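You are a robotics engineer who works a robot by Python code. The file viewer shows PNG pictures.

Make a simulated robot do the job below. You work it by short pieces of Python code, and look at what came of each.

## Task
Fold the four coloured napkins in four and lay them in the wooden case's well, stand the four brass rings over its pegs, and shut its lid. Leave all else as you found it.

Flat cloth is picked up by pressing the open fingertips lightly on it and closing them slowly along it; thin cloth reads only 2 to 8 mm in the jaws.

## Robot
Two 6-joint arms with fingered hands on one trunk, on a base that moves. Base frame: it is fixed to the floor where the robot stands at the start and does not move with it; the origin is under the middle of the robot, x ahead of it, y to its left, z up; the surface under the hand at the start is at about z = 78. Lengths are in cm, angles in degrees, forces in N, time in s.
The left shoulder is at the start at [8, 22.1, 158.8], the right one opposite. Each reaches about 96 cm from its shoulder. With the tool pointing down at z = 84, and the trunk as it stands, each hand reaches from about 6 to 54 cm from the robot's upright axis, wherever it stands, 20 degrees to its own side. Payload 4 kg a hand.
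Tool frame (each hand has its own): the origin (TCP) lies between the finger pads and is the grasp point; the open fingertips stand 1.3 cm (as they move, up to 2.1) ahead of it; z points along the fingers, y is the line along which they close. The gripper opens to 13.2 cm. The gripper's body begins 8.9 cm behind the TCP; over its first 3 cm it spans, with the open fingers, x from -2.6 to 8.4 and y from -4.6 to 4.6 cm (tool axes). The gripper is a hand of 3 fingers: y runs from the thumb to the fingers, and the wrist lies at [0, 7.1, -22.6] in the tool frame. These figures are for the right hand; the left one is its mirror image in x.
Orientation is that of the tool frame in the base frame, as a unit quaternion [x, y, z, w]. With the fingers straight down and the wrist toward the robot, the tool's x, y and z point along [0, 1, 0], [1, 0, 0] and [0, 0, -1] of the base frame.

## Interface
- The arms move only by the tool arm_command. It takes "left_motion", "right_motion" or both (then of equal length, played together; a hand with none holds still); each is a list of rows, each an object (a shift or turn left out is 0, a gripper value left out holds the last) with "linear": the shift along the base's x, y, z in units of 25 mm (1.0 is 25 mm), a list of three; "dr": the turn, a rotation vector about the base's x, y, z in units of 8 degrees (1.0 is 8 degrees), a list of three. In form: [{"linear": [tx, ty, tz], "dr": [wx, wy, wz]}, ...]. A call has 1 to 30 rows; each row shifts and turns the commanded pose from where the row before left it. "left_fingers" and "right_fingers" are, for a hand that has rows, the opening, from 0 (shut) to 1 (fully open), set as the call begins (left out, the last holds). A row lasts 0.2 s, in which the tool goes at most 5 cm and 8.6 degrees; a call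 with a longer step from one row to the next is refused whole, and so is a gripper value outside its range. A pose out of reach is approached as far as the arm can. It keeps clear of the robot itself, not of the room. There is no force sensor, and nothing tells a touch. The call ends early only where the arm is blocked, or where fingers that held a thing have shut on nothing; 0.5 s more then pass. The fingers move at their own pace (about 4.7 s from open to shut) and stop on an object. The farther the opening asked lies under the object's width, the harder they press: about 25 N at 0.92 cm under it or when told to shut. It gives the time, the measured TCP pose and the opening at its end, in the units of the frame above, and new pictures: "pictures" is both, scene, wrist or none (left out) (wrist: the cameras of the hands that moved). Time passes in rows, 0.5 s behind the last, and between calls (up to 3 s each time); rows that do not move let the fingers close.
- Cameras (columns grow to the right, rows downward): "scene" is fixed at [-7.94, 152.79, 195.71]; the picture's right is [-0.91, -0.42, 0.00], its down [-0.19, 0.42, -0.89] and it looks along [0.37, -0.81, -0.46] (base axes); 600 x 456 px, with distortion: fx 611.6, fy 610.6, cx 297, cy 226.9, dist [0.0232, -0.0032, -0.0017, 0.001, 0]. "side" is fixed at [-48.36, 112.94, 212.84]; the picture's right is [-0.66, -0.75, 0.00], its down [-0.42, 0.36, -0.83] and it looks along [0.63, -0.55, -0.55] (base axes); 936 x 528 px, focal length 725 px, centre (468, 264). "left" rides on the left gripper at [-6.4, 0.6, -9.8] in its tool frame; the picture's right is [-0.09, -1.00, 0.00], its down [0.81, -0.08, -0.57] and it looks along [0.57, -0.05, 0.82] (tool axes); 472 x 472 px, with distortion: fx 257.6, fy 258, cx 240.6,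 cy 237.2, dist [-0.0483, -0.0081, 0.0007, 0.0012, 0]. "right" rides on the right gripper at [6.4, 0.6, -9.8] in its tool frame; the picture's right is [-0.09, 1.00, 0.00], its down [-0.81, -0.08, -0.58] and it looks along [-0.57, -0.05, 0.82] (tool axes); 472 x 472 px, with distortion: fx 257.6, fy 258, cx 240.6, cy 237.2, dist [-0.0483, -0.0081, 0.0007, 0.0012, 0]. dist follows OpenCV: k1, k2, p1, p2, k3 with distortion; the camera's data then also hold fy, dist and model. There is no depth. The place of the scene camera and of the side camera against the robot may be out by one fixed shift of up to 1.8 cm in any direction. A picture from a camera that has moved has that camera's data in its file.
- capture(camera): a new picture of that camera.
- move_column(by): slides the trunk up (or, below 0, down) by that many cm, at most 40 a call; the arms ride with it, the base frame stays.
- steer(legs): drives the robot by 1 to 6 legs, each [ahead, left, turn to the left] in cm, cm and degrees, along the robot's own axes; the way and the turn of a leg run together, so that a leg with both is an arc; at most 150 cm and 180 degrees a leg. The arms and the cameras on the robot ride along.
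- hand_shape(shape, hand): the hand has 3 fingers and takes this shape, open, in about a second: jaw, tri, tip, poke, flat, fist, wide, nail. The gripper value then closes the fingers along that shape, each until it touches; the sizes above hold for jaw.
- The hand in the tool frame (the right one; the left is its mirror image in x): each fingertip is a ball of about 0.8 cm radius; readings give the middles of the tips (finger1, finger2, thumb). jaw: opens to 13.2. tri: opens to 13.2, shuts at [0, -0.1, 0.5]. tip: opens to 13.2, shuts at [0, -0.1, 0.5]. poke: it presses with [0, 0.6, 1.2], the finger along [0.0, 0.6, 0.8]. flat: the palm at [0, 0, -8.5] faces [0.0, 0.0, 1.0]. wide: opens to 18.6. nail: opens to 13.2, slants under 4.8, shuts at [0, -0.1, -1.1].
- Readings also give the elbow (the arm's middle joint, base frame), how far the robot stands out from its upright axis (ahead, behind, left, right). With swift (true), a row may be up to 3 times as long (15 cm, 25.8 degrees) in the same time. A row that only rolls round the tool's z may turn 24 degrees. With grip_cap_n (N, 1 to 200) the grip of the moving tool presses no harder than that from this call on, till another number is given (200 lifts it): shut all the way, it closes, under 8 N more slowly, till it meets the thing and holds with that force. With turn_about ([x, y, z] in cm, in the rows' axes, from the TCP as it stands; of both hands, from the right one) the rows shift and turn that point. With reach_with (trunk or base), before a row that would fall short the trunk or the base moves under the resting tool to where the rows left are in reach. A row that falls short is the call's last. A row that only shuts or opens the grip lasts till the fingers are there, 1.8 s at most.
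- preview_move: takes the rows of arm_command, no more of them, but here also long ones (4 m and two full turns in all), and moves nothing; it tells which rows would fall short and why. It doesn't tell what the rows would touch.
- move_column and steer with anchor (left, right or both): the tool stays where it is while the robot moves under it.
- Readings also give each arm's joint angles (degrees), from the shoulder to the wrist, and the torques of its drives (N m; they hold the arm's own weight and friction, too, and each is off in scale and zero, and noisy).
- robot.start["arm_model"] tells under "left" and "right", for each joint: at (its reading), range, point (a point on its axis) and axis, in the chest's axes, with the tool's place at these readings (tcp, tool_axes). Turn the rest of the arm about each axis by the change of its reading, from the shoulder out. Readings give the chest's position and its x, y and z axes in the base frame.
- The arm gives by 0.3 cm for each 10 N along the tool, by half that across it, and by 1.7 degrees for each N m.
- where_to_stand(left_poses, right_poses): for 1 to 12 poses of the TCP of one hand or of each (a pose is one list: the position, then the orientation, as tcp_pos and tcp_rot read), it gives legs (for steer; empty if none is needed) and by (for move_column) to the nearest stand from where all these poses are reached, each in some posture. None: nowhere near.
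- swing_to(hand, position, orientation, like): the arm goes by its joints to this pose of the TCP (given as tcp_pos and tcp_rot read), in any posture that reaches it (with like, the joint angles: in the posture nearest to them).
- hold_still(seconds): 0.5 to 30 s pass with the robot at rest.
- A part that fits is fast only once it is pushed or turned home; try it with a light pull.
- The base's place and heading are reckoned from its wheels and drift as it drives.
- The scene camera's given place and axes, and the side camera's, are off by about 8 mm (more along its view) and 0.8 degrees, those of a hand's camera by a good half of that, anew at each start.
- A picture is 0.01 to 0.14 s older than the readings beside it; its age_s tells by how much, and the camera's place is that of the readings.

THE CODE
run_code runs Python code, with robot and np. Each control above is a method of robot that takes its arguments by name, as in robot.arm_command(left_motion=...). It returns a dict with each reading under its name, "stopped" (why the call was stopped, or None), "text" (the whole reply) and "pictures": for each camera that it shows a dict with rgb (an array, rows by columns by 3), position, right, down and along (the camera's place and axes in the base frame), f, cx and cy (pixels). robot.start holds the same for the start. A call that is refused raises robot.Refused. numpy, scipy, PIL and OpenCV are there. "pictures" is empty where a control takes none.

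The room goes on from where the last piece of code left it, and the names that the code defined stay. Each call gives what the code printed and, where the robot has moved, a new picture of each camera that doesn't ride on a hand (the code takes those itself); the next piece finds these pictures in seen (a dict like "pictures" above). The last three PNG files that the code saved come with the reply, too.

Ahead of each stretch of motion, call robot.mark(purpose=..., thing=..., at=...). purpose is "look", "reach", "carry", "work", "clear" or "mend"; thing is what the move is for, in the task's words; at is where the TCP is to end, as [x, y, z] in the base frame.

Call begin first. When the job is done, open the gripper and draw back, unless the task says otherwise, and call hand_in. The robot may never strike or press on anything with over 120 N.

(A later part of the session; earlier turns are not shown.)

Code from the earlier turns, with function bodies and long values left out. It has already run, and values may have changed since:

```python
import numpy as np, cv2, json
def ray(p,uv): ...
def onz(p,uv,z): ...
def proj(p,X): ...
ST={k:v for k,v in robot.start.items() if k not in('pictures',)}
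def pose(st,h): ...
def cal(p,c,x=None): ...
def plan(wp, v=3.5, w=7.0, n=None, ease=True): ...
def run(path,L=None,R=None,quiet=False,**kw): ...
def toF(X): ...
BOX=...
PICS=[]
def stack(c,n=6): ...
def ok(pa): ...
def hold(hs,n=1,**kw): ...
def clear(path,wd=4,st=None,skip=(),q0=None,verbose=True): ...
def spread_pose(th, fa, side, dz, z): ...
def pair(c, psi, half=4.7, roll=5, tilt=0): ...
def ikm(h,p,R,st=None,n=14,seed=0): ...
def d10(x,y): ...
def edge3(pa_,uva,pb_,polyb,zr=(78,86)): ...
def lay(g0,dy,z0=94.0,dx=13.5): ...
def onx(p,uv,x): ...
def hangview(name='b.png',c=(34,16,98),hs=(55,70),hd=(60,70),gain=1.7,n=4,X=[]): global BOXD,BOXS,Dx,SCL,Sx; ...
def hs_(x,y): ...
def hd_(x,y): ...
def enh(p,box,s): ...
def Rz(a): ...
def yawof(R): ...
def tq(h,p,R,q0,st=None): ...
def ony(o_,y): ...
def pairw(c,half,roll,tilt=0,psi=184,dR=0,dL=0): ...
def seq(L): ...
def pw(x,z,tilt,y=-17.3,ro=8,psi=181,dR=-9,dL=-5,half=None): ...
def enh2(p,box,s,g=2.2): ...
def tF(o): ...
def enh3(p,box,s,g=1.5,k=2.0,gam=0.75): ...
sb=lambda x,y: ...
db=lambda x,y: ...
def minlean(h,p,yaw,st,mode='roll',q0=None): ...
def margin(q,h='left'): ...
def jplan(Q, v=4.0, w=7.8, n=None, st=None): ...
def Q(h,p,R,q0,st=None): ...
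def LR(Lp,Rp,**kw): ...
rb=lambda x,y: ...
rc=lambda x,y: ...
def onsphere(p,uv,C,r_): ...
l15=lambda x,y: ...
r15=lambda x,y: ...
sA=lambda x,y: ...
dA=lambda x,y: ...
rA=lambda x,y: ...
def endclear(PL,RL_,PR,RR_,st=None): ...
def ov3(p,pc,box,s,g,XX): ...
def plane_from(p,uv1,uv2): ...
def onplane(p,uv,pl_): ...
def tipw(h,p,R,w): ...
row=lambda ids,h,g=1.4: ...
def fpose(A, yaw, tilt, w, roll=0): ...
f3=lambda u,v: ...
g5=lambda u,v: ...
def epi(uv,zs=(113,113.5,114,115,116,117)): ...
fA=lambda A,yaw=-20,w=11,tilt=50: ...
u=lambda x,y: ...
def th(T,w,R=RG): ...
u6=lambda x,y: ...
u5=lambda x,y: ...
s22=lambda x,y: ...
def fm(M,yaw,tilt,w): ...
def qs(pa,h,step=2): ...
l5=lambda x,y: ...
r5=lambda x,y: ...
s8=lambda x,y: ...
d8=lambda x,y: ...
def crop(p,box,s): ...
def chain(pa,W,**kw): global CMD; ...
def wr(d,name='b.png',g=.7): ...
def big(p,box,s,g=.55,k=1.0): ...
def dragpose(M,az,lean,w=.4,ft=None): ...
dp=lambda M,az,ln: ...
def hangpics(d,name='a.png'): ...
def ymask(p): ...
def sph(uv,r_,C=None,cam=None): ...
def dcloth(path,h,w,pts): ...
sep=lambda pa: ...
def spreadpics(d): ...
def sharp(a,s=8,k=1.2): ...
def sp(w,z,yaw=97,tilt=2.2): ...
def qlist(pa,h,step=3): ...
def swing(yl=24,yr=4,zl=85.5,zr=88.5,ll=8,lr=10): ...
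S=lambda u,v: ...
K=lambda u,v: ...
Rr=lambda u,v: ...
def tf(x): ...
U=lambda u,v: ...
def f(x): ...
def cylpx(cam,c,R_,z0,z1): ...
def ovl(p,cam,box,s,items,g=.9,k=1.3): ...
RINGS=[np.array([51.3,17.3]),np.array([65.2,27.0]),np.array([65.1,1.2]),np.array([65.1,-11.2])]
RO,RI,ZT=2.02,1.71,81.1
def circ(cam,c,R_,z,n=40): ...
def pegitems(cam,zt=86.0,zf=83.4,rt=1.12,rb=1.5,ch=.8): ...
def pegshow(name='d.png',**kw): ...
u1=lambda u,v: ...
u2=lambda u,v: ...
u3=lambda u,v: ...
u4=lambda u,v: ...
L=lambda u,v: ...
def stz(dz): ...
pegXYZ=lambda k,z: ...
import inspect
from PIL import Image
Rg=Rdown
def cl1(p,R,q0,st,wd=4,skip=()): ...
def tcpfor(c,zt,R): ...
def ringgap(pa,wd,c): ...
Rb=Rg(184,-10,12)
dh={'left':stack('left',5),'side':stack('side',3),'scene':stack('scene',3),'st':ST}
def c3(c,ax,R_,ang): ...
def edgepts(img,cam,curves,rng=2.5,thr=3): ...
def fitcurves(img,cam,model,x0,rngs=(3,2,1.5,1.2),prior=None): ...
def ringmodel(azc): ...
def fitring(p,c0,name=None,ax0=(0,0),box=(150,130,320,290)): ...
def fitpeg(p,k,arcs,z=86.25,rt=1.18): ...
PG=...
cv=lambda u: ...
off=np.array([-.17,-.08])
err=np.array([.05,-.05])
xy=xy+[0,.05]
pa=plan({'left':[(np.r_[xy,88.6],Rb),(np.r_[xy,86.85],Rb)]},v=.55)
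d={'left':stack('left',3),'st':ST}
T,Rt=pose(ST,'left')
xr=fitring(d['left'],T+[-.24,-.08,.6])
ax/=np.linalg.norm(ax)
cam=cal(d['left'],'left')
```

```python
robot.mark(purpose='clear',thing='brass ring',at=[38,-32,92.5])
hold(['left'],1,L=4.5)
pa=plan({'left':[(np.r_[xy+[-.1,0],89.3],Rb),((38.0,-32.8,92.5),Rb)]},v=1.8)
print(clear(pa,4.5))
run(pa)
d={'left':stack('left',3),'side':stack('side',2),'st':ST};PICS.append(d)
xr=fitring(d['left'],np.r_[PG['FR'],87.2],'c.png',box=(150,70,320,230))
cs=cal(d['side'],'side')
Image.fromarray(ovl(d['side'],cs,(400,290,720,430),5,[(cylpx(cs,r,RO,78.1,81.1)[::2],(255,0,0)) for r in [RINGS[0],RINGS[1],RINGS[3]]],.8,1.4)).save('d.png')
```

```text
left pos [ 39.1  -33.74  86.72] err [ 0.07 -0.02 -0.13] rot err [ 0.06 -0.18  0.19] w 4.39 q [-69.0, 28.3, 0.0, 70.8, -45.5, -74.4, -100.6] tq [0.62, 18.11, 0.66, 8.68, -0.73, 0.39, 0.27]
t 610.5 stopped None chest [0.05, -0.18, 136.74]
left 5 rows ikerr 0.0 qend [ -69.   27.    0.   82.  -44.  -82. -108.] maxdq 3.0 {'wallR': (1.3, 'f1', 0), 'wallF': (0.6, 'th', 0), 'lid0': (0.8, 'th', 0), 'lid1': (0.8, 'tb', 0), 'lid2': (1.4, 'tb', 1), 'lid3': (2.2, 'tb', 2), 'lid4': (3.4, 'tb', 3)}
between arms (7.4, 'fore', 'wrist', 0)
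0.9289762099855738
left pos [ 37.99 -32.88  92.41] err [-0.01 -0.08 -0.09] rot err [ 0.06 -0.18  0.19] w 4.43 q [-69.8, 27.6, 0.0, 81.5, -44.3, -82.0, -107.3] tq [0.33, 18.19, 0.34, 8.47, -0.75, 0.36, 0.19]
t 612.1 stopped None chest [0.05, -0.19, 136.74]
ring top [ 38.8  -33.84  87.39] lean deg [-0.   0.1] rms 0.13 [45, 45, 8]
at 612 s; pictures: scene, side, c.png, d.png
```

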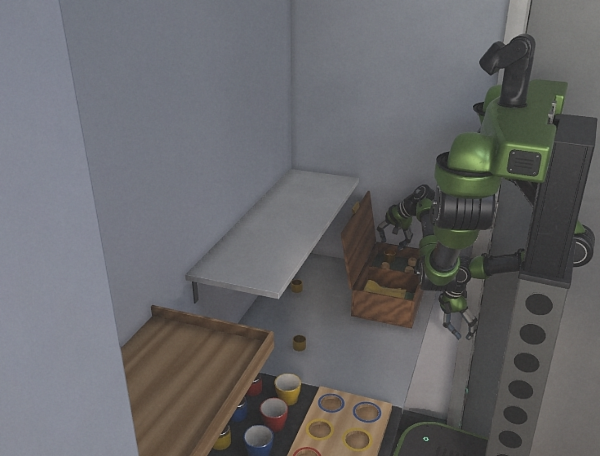

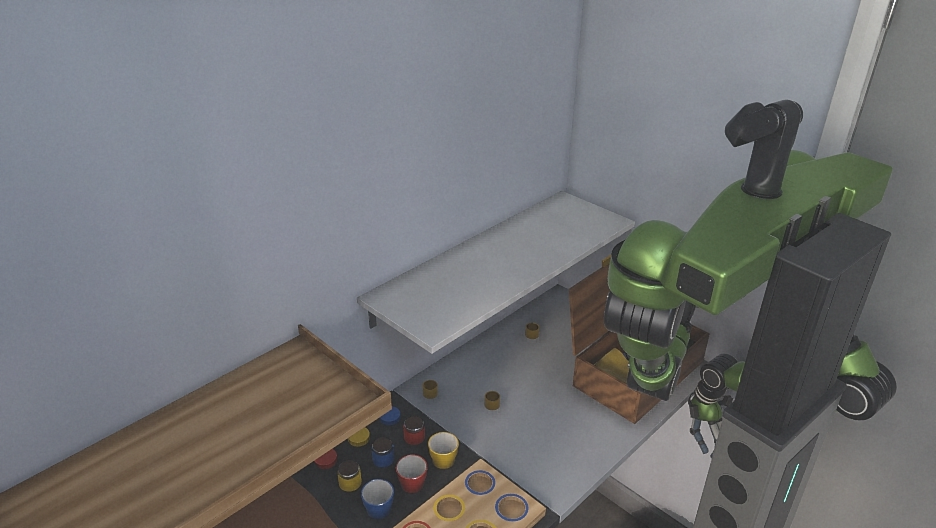

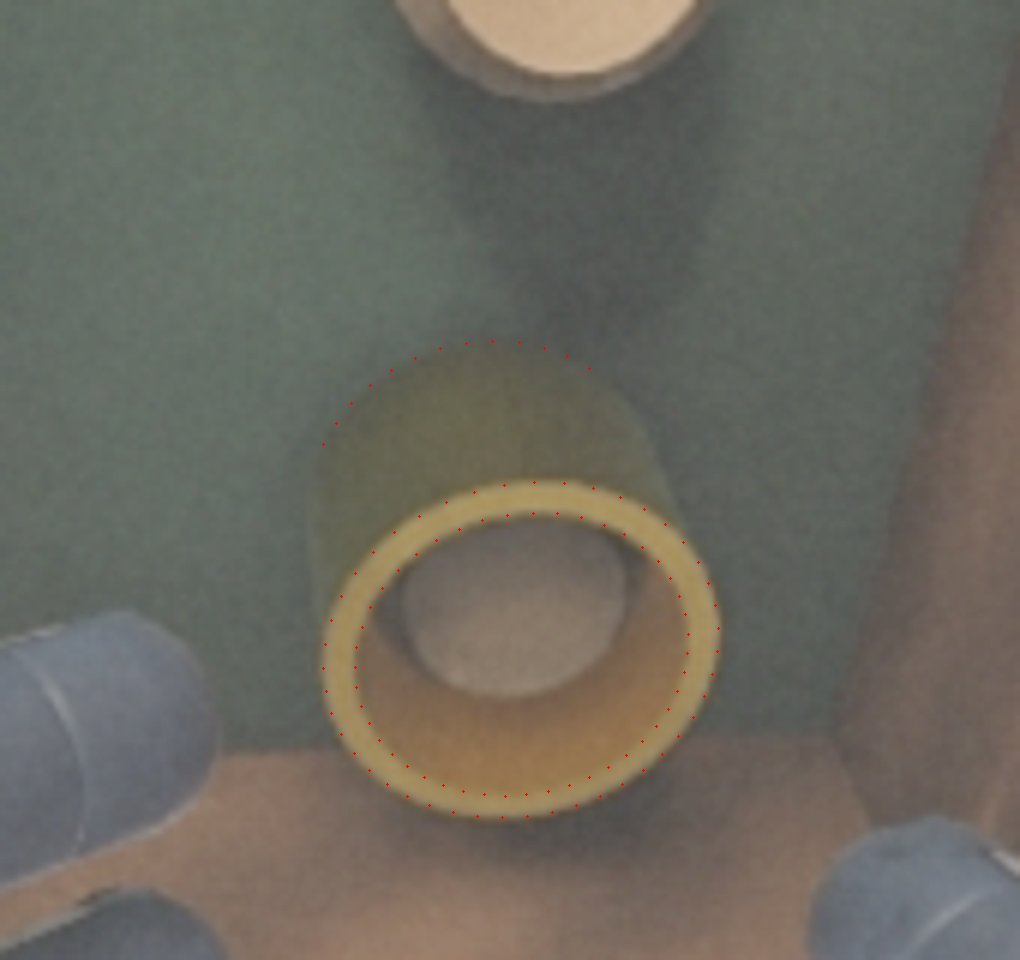

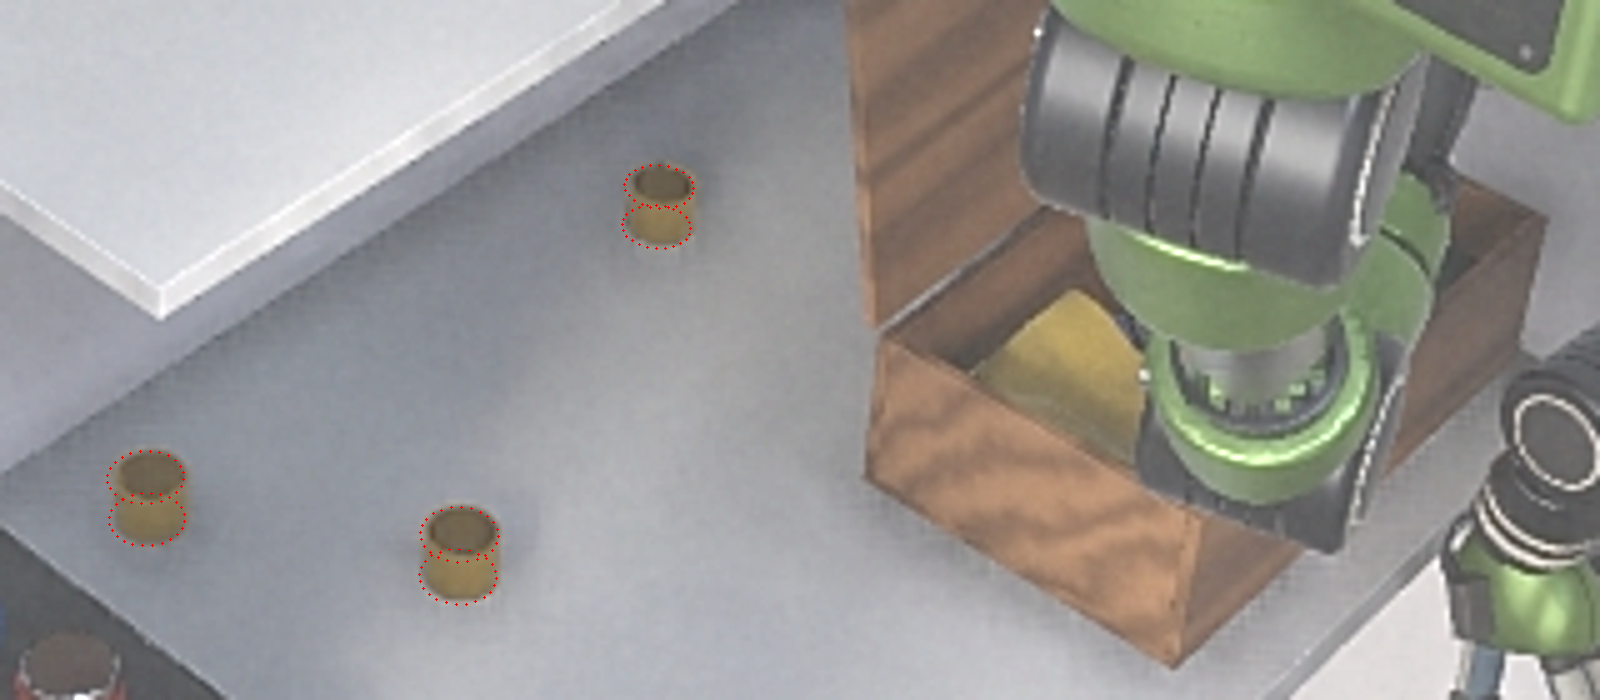

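```python
Rc=Rg(171,-10,22);Rm=Rg(178,-10,17)
pa=plan({'left':[((35.6,-23,93.3),Rb),((34.8,-10,93.3),Rb),((36.3,0,92),Rg(182,-10,14)),((43,4.5,87),Rm),((55,2.5,84.4),Rg(173,-10,21)),((63,-3.5,83.9),Rc),((65.0,-8.6,83.5),Rc)]},v=3.6)
c=clear(pa,6.0);qlist(pa,'left',4);print(ok(pa))
g=tcpfor(RINGS[3],80.65,Rc)+[.25,0,0]
print(cl1(g,Rc,[-26,25,0,64,4,-36,-160],ST,6),tipw('left',g,Rc,6),tipw('left',g,Rc,3.6))
print(cl1([38.6,-27.4,86.85],Rg(184,-10,22),[-65,14,0,92,-41,-71,-103],ST,4.4))
```

```text
left 24 rows ikerr 0.0 qend [ -23.   22.    0.   73.    8.  -42. -163.] maxdq 8.0 {'wallF': (3.9, 'th', 0), 'lid0': (2.7, 'th', 0), 'lid1': (2.5, 'th', 0), 'lid2': (2.5, 'tb', 0), 'lid3': (2.6, 'tb', 0), 'lid4': (3.2, 'tb', 0), 'wallL': (2.4, 'f2', 9), 'shelf': (2.2, 'wrist', 18), 'lid5': (3.6, 'fore2', 23), 'lid6': (3.6, 'fore2', 23), 'lid7': (4.0, 'fore2', 23)}
between arms (8.5, 'fore', 'wrist', 0)
left 0 [ 37.7 -31.7  92.6] [ -69.   26.    0.   85.  -44.  -83. -109.] 0.0
left 4 [ 35.3 -20.1  93.3] [ -67.    9.    0.  110.  -42.  -87. -116.] 0.0
left 8 [34.9 -7.2 93.2] [ -57.   -8.    0.  130.  -36.  -83. -124.] 0.0
left 12 [39.4  3.3 89.3] [ -31.  -19.    0.  131.  -14.  -62. -144.] 0.0
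left 16 [51.2  3.5 84.9] [ -16.   -4.    0.  110.    8.  -53. -165.] 0.0
left 20 [62.3 -2.6 84. ] [ -18.   15.    0.   85.   13.  -47. -169.] 0.0
True
(array([ -25.,   25.,    0.,   64.,    7.,  -35., -161.]), np.float64(0.0), {'lid': (1.8, 'fore2')}) [[ 61.4 -11.7  80. ]
 [ 61.9  -9.5  79.1]
 [ 69.1 -11.8  81. ]] [[ 62.5 -11.9  80.2]
 [ 63.   -9.7  79.3]
 [ 67.9 -11.6  80.7]]
(array([ -65.,   13.,    0.,   92.,  -40.,  -68., -102.]), np.float64(0.0), {'div': (0.6, 'f2'), 'wallF': (0.4, 'th'), 'lid': (0.3, 'tb')})
at 612 s; pictures: scene, side
```

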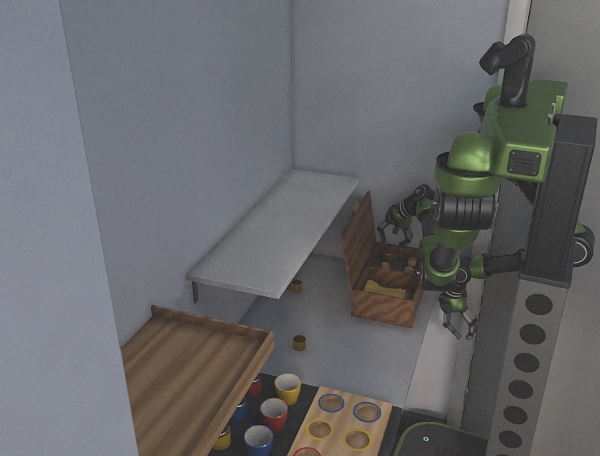

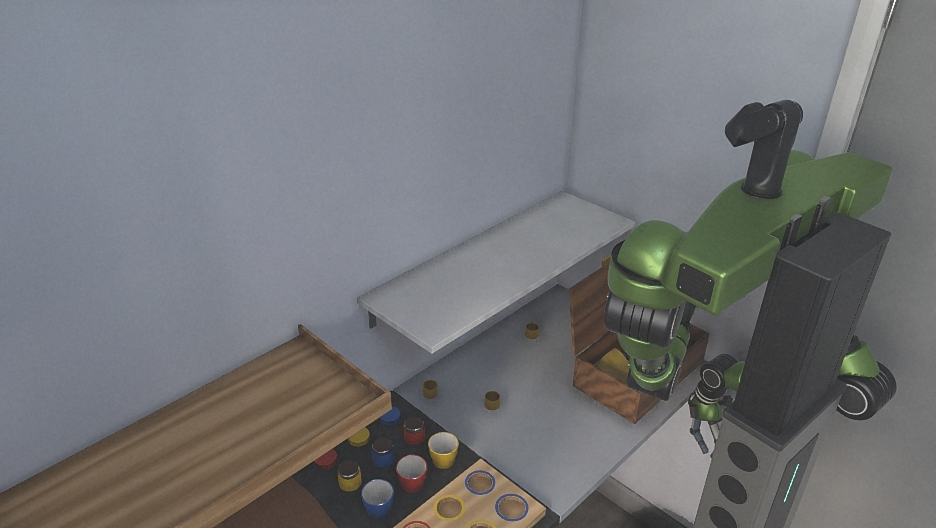

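```python
Rc=Rg(171,-9,21)
pa=plan({'left':[((35.6,-23,93.3),Rb),((34.8,-10,93.3),Rb),((36.3,0,92),Rg(184,-10,14)),((43,4.5,87),Rg(182,-10,17)),((55,2.2,84.4),Rg(178,-9,20)),((63,-3.5,83.9),Rg(174,-9,21)),((65.1,-8.6,83.4),Rc)]},v=3.6)
c=clear(pa,5.6);qlist(pa,'left',5)
if c>1.5 and ok(pa):
    robot.mark(purpose='reach',thing='brass ring',at=[65.2,-11.1,80.6])
    run(pa,L=5.6)
    d={'left':stack('left',3),'st':ST};PICS.append(d)
    xr=fitring(d['left'],np.r_[RINGS[3],81.1],'a.png',box=(130,110,330,310))
```

```text
left 24 rows ikerr 0.0 qend [ -23.   23.    0.   72.    7.  -43. -162.] maxdq 8.0 {'wallF': (3.9, 'th', 0), 'lid0': (2.8, 'th', 0), 'lid1': (2.7, 'th', 0), 'lid2': (2.6, 'tb', 0), 'lid3': (2.7, 'tb', 0), 'lid4': (3.4, 'tb', 0), 'wallL': (2.4, 'f2', 9), 'shelf': (2.0, 'wrist', 18), 'lid5': (3.4, 'fore2', 23), 'lid6': (3.3, 'fore2', 23), 'lid7': (3.8, 'fore2', 23)}
between arms (8.5, 'fore', 'wrist', 0)
left 0 [ 37.7 -31.7  92.6] [ -69.   26.    0.   85.  -44.  -83. -109.] 0.0
left 5 [ 35.1 -16.9  93.3] [ -65.    5.    0.  116.  -41.  -87. -118.] 0.0
left 10 [36.  -0.8 92.2] [ -46.  -17.    0.  135.  -29.  -75. -129.] 0.0
left 15 [47.9  4.  85.6] [ -20.   -9.    0.  116.   -3.  -55. -154.] 0.0
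left 20 [62.4 -2.7 84. ] [ -19.   15.    0.   85.    7.  -48. -163.] 0.0
left pos [65.15 -8.61 83.24] err [ 0.05 -0.01 -0.16] rot err [ 0.2  -0.15 -0.05] w 5.54 q [-23.7, 23.0, 0.0, 72.2, 6.3, -42.6, -161.8] tq [0.47, 17.38, 0.9, 8.81, 0.0, 0.85, 0.22]
t 617.4 stopped None chest [0.14, -0.07, 136.74]
Traceback (most recent call last):
  File "code344", line 9, in <module>
    xr=fitring(d['left'],np.r_[RINGS[3],81.1],'a.png',box=(130,110,330,310))
  File "code338", line 34, in fitring
    cam=cal(p,'left');cp=np.array(cam['position']) if isinstance(cam,dict) else None
  File "code6", line 5, in cal
    R=Rc(p); U,_,Vt=np.linalg.svd(R); R=U@Vt
TypeError: 'numpy.ndarray' object is not callable
at 617 s; pictures: scene, side
```

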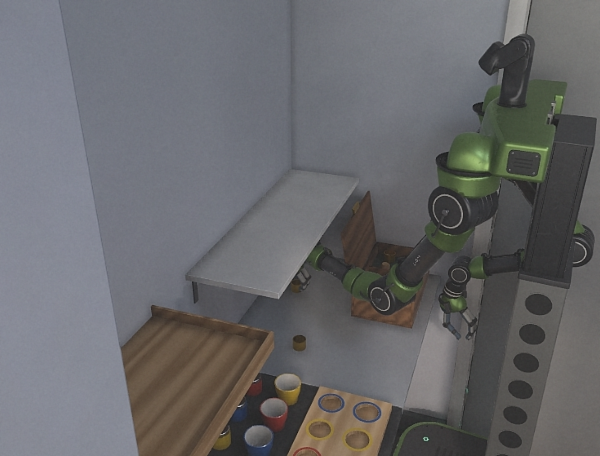

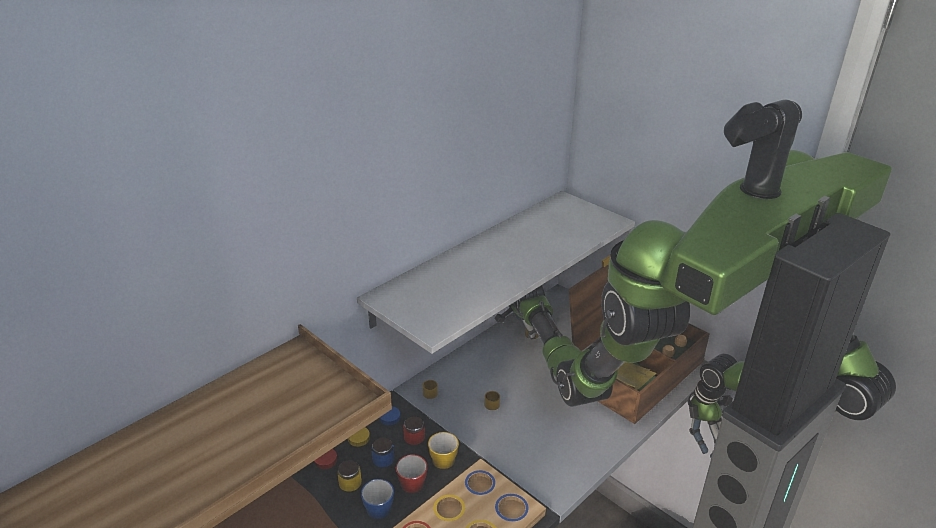

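```python
R4=Rc.copy()
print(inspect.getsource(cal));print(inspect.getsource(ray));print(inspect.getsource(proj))
import linecache,re
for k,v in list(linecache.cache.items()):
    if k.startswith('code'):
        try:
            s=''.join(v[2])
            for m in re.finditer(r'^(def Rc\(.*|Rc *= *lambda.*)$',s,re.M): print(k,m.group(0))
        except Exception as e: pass
```

```text
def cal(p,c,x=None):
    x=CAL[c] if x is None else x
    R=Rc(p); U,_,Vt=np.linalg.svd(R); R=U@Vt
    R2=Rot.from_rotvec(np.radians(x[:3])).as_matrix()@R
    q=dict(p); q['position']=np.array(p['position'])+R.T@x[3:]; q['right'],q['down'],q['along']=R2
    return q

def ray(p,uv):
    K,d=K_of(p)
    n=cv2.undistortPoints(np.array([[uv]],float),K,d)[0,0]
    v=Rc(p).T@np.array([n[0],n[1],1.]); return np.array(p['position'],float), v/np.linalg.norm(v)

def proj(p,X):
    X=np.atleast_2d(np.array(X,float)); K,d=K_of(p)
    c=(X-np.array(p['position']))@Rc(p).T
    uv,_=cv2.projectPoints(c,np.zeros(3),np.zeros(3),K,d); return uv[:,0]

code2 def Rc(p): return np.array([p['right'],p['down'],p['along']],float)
at 617 s; pictures: none, as the robot has not moved
```

```python
def Rc(p): return np.array([p['right'],p['down'],p['along']],float)
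xr=fitring(d['left'],np.r_[RINGS[3],81.1],'a.png',box=(130,110,330,310))
```

```text
ring top [ 65.15 -11.1   81.08] lean deg [0.1 0.1] rms 0.18 [37, 45, 13]
at 617 s; pictures: a.png
```

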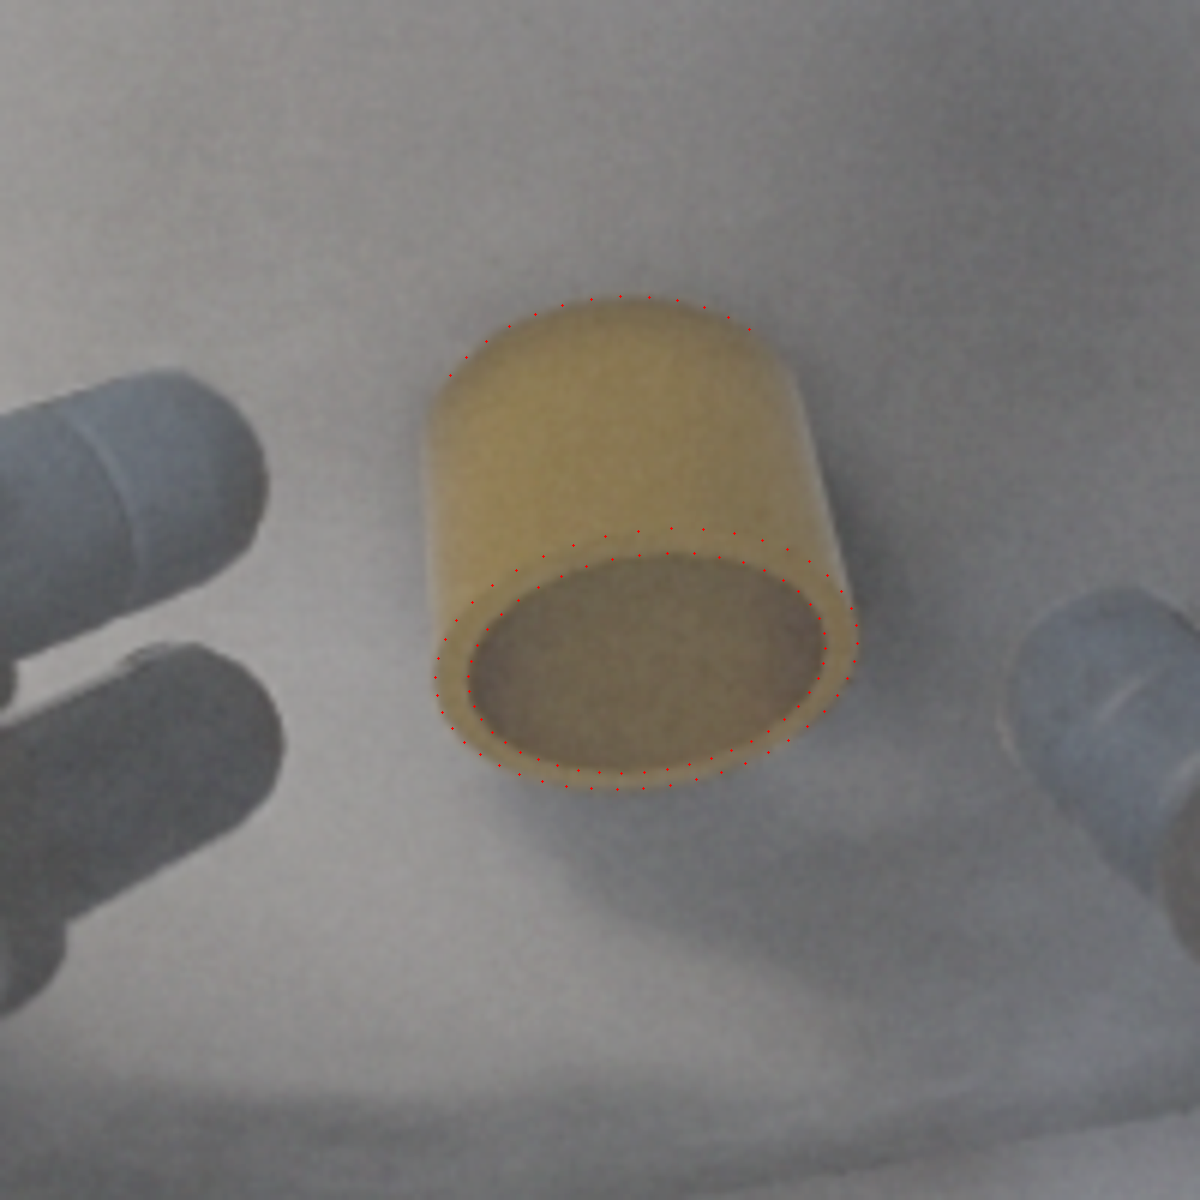

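```python
RINGS[3]=xr[:2].copy()
def graspTCP(c,z,R):
    yh=R[:,1].copy();yh[2]=0;yh/=np.linalg.norm(yh);return tcpfor(c,z,R)-.25*yh
g=graspTCP(RINGS[3],80.68,R4)
pa=plan({'left':[(g+[0,.5,1.3],R4),(g,R4)]},v=1.5)
c=clear(pa,5.6);print(ringgap(pa,5.6,RINGS[3]),tipw('left',g,R4,5.6))
if c>1 and ok(pa):
    run(pa)
    hold(['left'],1,L=0,grip_cap_n=10)
    d={'left':stack('left',3),'st':ST};PICS.append(d);T,Rt=pose(ST,'left')
    xr=fitring(d['left'],np.r_[RINGS[3],81.1],'b.png',box=(130,110,330,310));print((xr[:3]-T).round(2),ST['left_fingertips'])
```

```text
left 4 rows ikerr 0.0 qend [ -26.   26.    0.   63.    5.  -37. -160.] maxdq 3.0 {'shelf': (3.1, 'wrist', 0), 'lid4': (1.9, 'fore2', 3), 'lid5': (1.6, 'fore2', 3), 'lid6': (2.0, 'fore2', 2), 'lid7': (3.0, 'fore2', 1), 'lid3': (2.5, 'fore2', 3), 'lid2': (3.9, 'fore2', 3)}
between arms (27.7, 'fore', 'wrist', 3)
0.5135233155188088 [[ 61.6 -11.7  80.1]
 [ 62.1  -9.5  79.2]
 [ 68.9 -11.7  80.9]]
left pos [ 65.39 -10.97  80.53] err [ 0.04 -0.02 -0.15] rot err [ 0.2  -0.15 -0.05] w 5.54 q [-25.9, 25.5, 0.0, 63.7, 4.3, -36.5, -159.3] tq [0.42, 18.3, 0.56, 8.67, -0.1, 0.82, 0.26]
t 618.6 stopped None chest [0.15, -0.08, 136.74]
left pos [ 65.41 -10.97  80.54] err [ 0.06 -0.02 -0.14] rot err [ 0.2  -0.15 -0.05] w 3.53 q [-25.9, 25.6, 0.0, 63.7, 4.3, -36.5, -159.2] tq [0.66, 17.5, 0.53, 8.97, -0.07, 0.75, 0.28]
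t 620.2 stopped None chest [0.15, -0.08, 136.74]
ring top [ 65.17 -11.08  81.13] lean deg [-1.3  1.3] rms 0.18 [37, 45, 13]
[-0.24 -0.11  0.59] [[-1.24, 2.37, 0.52], [1.18, 2.55, 0.5], [0.03, -2.47, 0.27]]
at 620 s; pictures: scene, side, b.png
```

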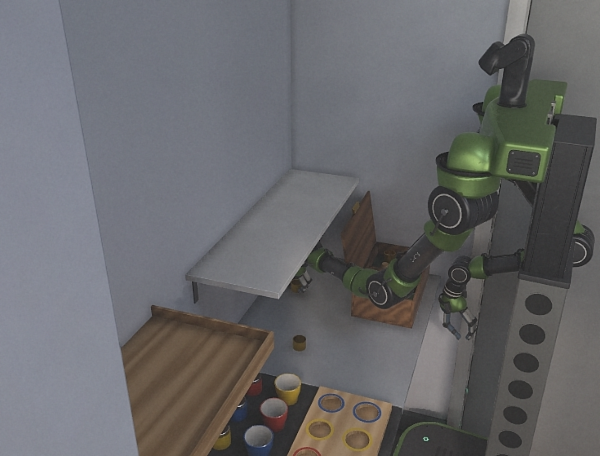

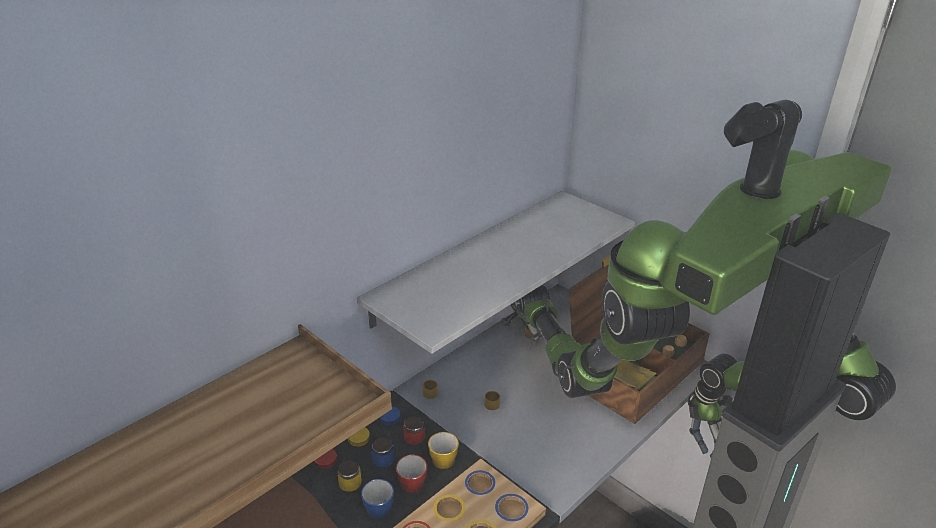

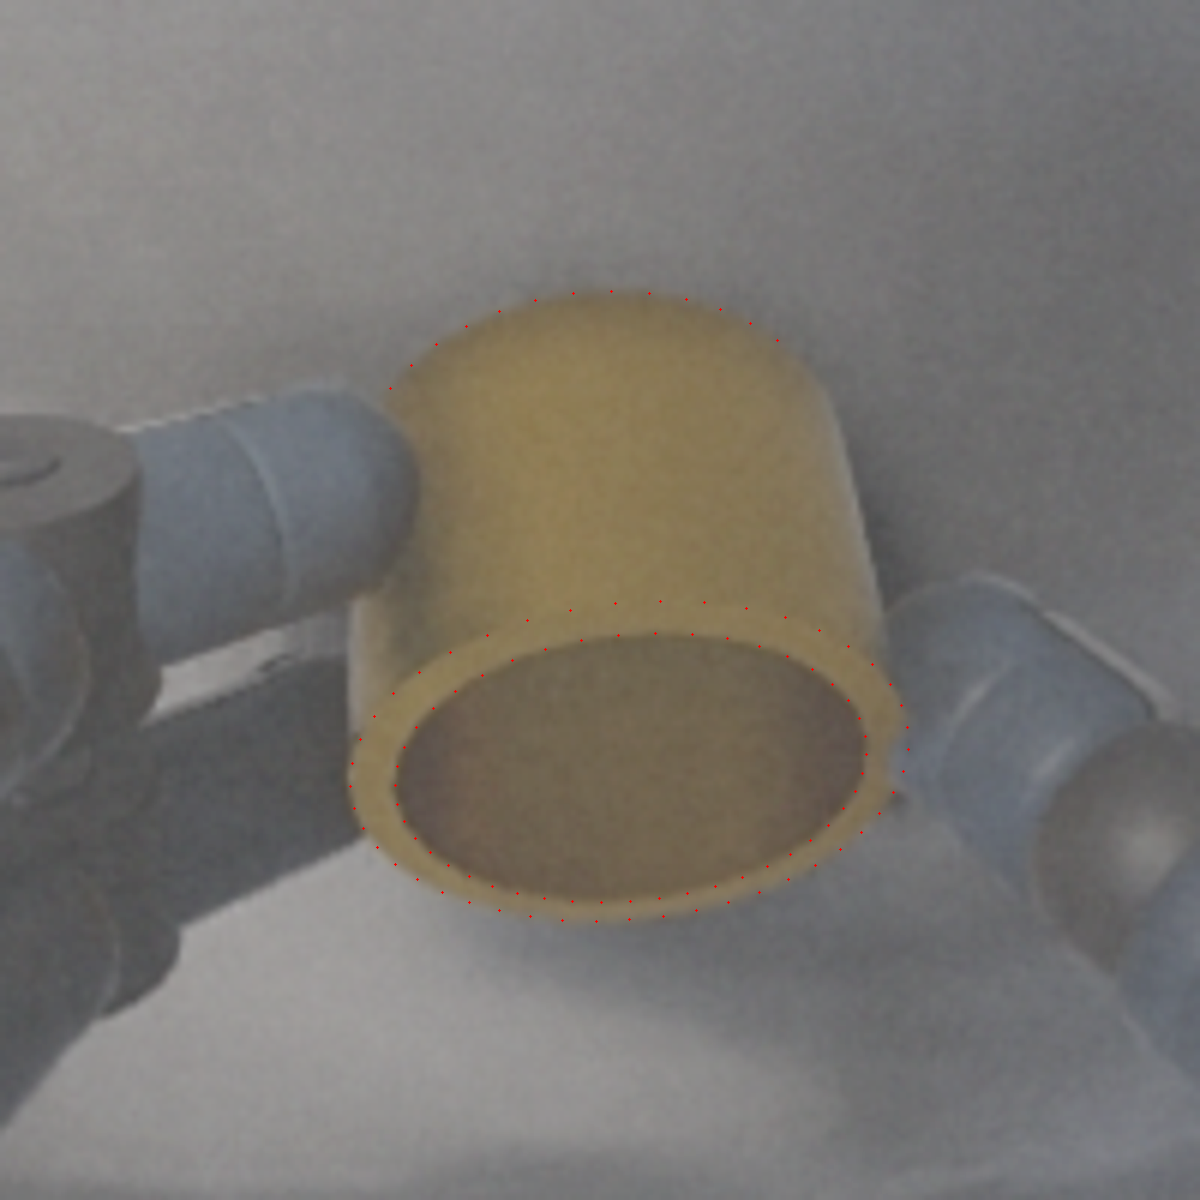

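```python
R4p=Rg(184,-9,21)
def placeTCP(k,Rp,offtool,z): 
    o=Rp@offtool;return np.r_[PG[k]-o[:2]-[.04,-.06],z]
ax=np.array([xr[3],xr[4],1]);ax/=np.linalg.norm(ax)
offt=Rt.T@(xr[:3]-2.2*ax-T)
h=placeTCP('FL',R4p,offt,89.3);print(h)
pa=plan({'left':[((65.2,-9.5,82.8),R4),((62.5,-3,83.8),Rg(174,-9,21)),((54,2.5,84.4),Rg(178,-9,21)),((42.5,5,87.5),Rg(182,-9,21)),((36,0.5,93.3),R4p),((35,-11,94),R4p),((36.8,-22,93),R4p),(h+[-.3,.5,1.8],R4p),(h,R4p)]},v=3.3)
c=clear(pa,3.6);qlist(pa,'left',5)
if c>1 and ok(pa):
    robot.mark(purpose='carry',thing='brass ring',at=[38.6,-27.4,86.9])
    run(pa)
    d={'left':stack('left',3),'st':ST};PICS.append(d);T,Rt=pose(ST,'left')
    xr=fitring(d['left'],T+[-.22,-.15,.6]);ax=np.array([xr[3],xr[4],1]);ax/=np.linalg.norm(ax)
    print('rel',(xr[:3]-T).round(2),'bottom',(xr[:3]-3*ax).round(2),PG['FL'])
    cam=cal(d['left'],'left')
    Image.fromarray(ovl(d['left'],cam,(60,80,380,360),4,pegitems(cam,86.25,84.2,1.2,1.6),.7,1.2)).save('a.png')
```

```text
[ 38.52 -27.26  89.3 ]
left 26 rows ikerr 0.0 qend [ -65.   14.    0.   95.  -39.  -73. -106.] maxdq 7.0 {'lid3': (2.3, 'tb', 24), 'lid4': (2.3, 'fore2', 0), 'lid5': (2.0, 'fore2', 0), 'lid6': (2.1, 'fore2', 0), 'lid7': (3.1, 'fore2', 0), 'shelf': (2.1, 'wrist', 5), 'wallL': (3.0, 'f2', 16), 'lid2': (1.5, 'tb', 25), 'lid0': (1.5, 'th', 25), 'lid1': (1.0, 'tb', 25), 'div': (1.6, 'f2', 25), 'wallF': (1.5, 'th', 25)}
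between arms (10.5, 'fore2', 'wrist', 25)
left 0 [ 65.3 -10.4  81.7] [ -25.   25.    0.   66.    5.  -39. -160.] 0.0
left 5 [58.4  0.4 84.1] [ -17.    7.    0.   95.    7.  -50. -162.] 0.0
left 10 [44.2  4.9 86.8] [ -19.  -15.    0.  123.   -1.  -55. -153.] 0.0
left 15 [35.6 -1.9 93.6] [ -44.  -18.    0.  137.  -23.  -71. -128.] 0.0
left 20 [ 35.7 -17.2  93.7] [ -62.    1.    0.  119.  -35.  -80. -115.] 0.0
left 25 [ 38.5 -27.3  89.3] [ -65.   14.    0.   95.  -39.  -73. -106.] 0.0
left pos [ 38.54 -27.32  89.26] err [ 0.02 -0.06 -0.04] rot err [ 0.16 -0.08  0.01] w 3.42 q [-64.9, 14.2, 0.0, 95.1, -38.9, -72.9, -105.6] tq [0.73, 13.41, 0.57, 9.05, -0.67, 0.66, 0.3]
t 626.0 stopped None chest [0.05, -0.14, 136.74]
ring top [ 38.33 -27.47  89.83] lean deg [-1.3  1.8] rms 0.19 [43, 45, 13]
rel [-0.21 -0.15  0.57] bottom [ 38.4  -27.57  86.83] [ 38.41 -27.53]
at 626 s; pictures: scene, side, a.png
```

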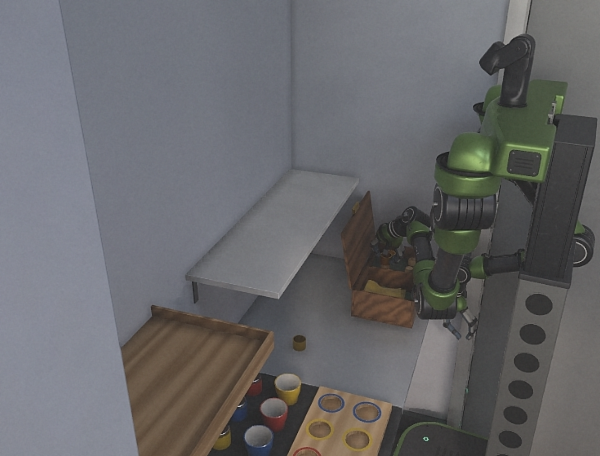

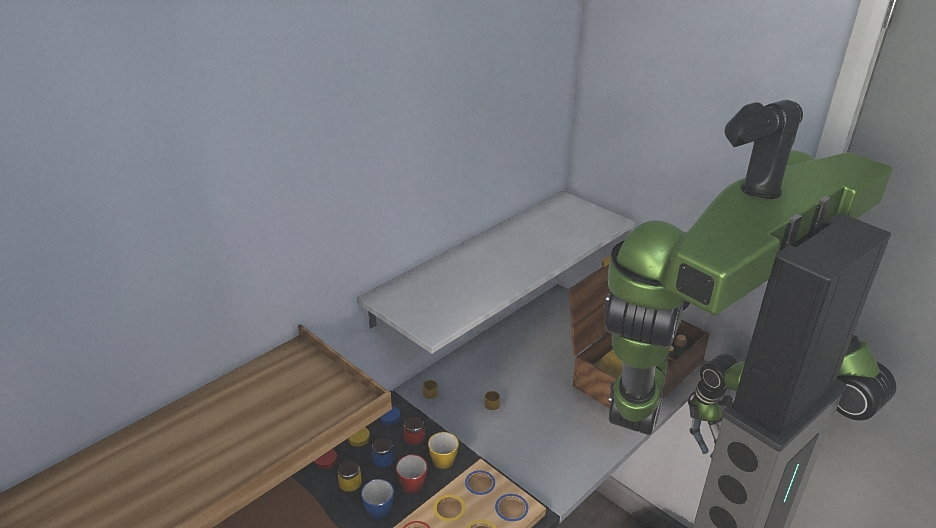

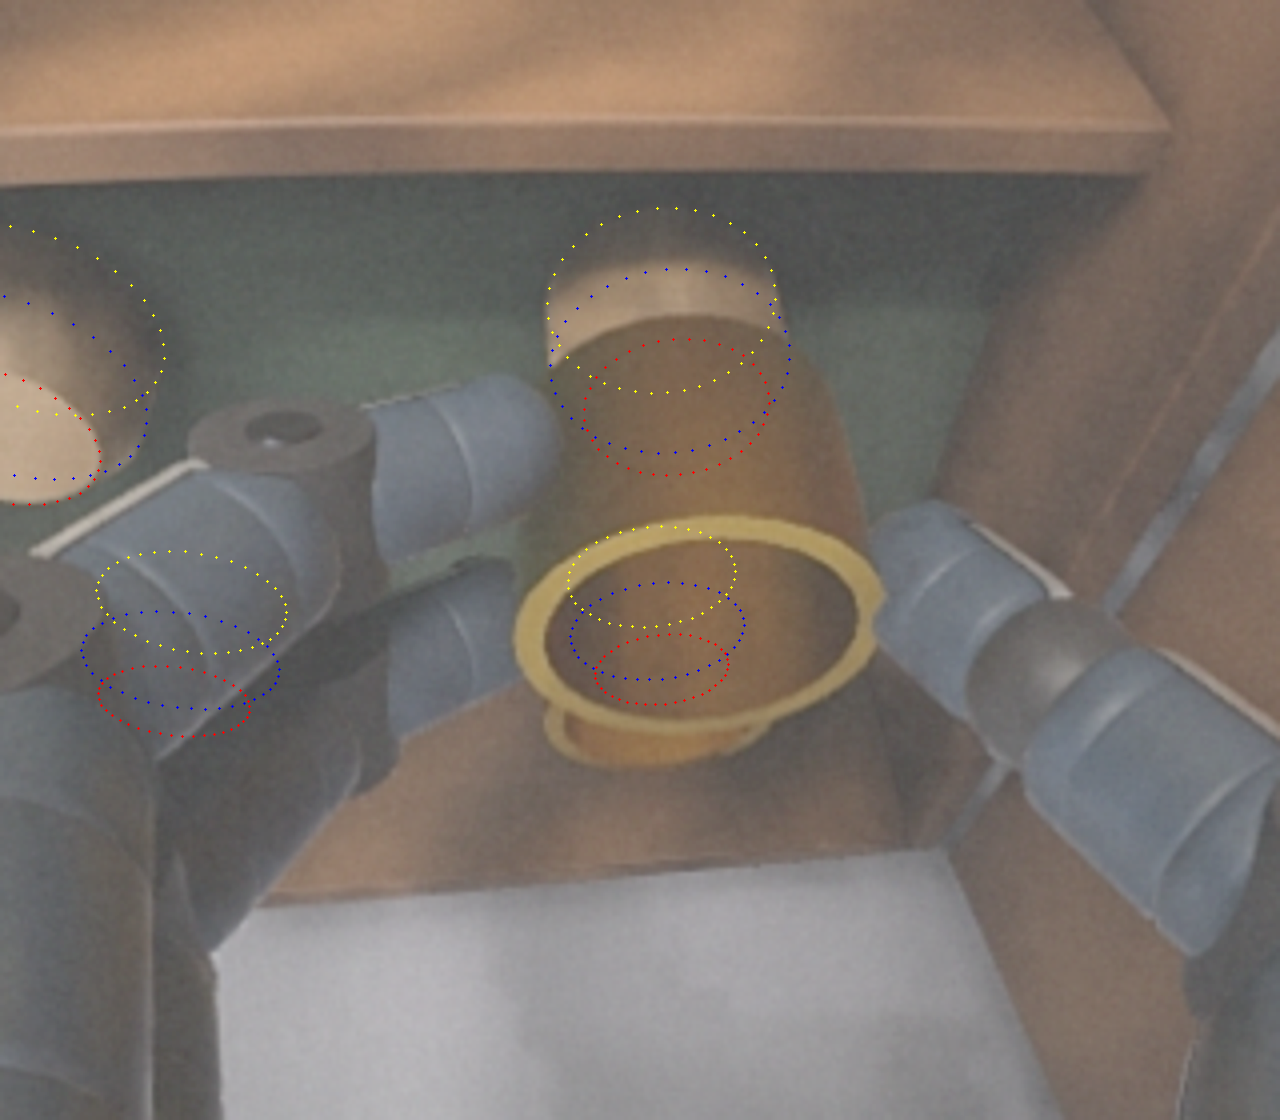

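```python
xy=h[:2]+[.03,.02]
pa=plan({'left':[(np.r_[xy,88.6],R4p),(np.r_[xy,86.87],R4p)]},v=.6)
print(clear(pa,3.5))
run(pa)
d={'left':stack('left',3),'st':ST};PICS.append(d);T,Rt=pose(ST,'left')
xr=fitring(d['left'],T+[-.21,-.15,.57],'b.png');ax=np.array([xr[3],xr[4],1]);ax/=np.linalg.norm(ax)
print('rel',(xr[:3]-T).round(2),'bottom',(xr[:3]-3*ax).round(2),PG['FL'],ST['left_fingertips'])
```

```text
left 6 rows ikerr 0.0 qend [ -64.   13.    0.   92.  -39.  -70. -103.] maxdq 1.0 {'div': (0.6, 'f2', 5), 'wallF': (0.7, 'th', 5), 'lid0': (0.5, 'tb', 5), 'lid1': (1.0, 'tb', 5), 'lid2': (1.5, 'tb', 0), 'lid3': (2.7, 'tb', 0)}
between arms (9.6, 'fore2', 'wrist', 5)
0.5382537744006866
left pos [ 38.57 -27.27  86.82] err [ 0.02 -0.03 -0.05] rot err [ 0.16 -0.08  0.01] w 3.42 q [-64.9, 13.4, 0.0, 92.0, -39.7, -69.9, -103.1] tq [0.48, 13.41, 0.48, 8.5, -0.71, 0.64, 0.32]
t 627.7 stopped None chest [0.04, -0.14, 136.74]
ring top [ 38.36 -27.39  87.41] lean deg [-1.3  1.6] rms 0.13 [42, 40, 3]
rel [-0.21 -0.12  0.59] bottom [ 38.43 -27.47  84.41] [ 38.41 -27.53] [[-1.24, 2.37, 0.52], [1.18, 2.55, 0.5], [0.0, -2.48, 0.39]]
at 628 s; pictures: scene, side, b.png
```

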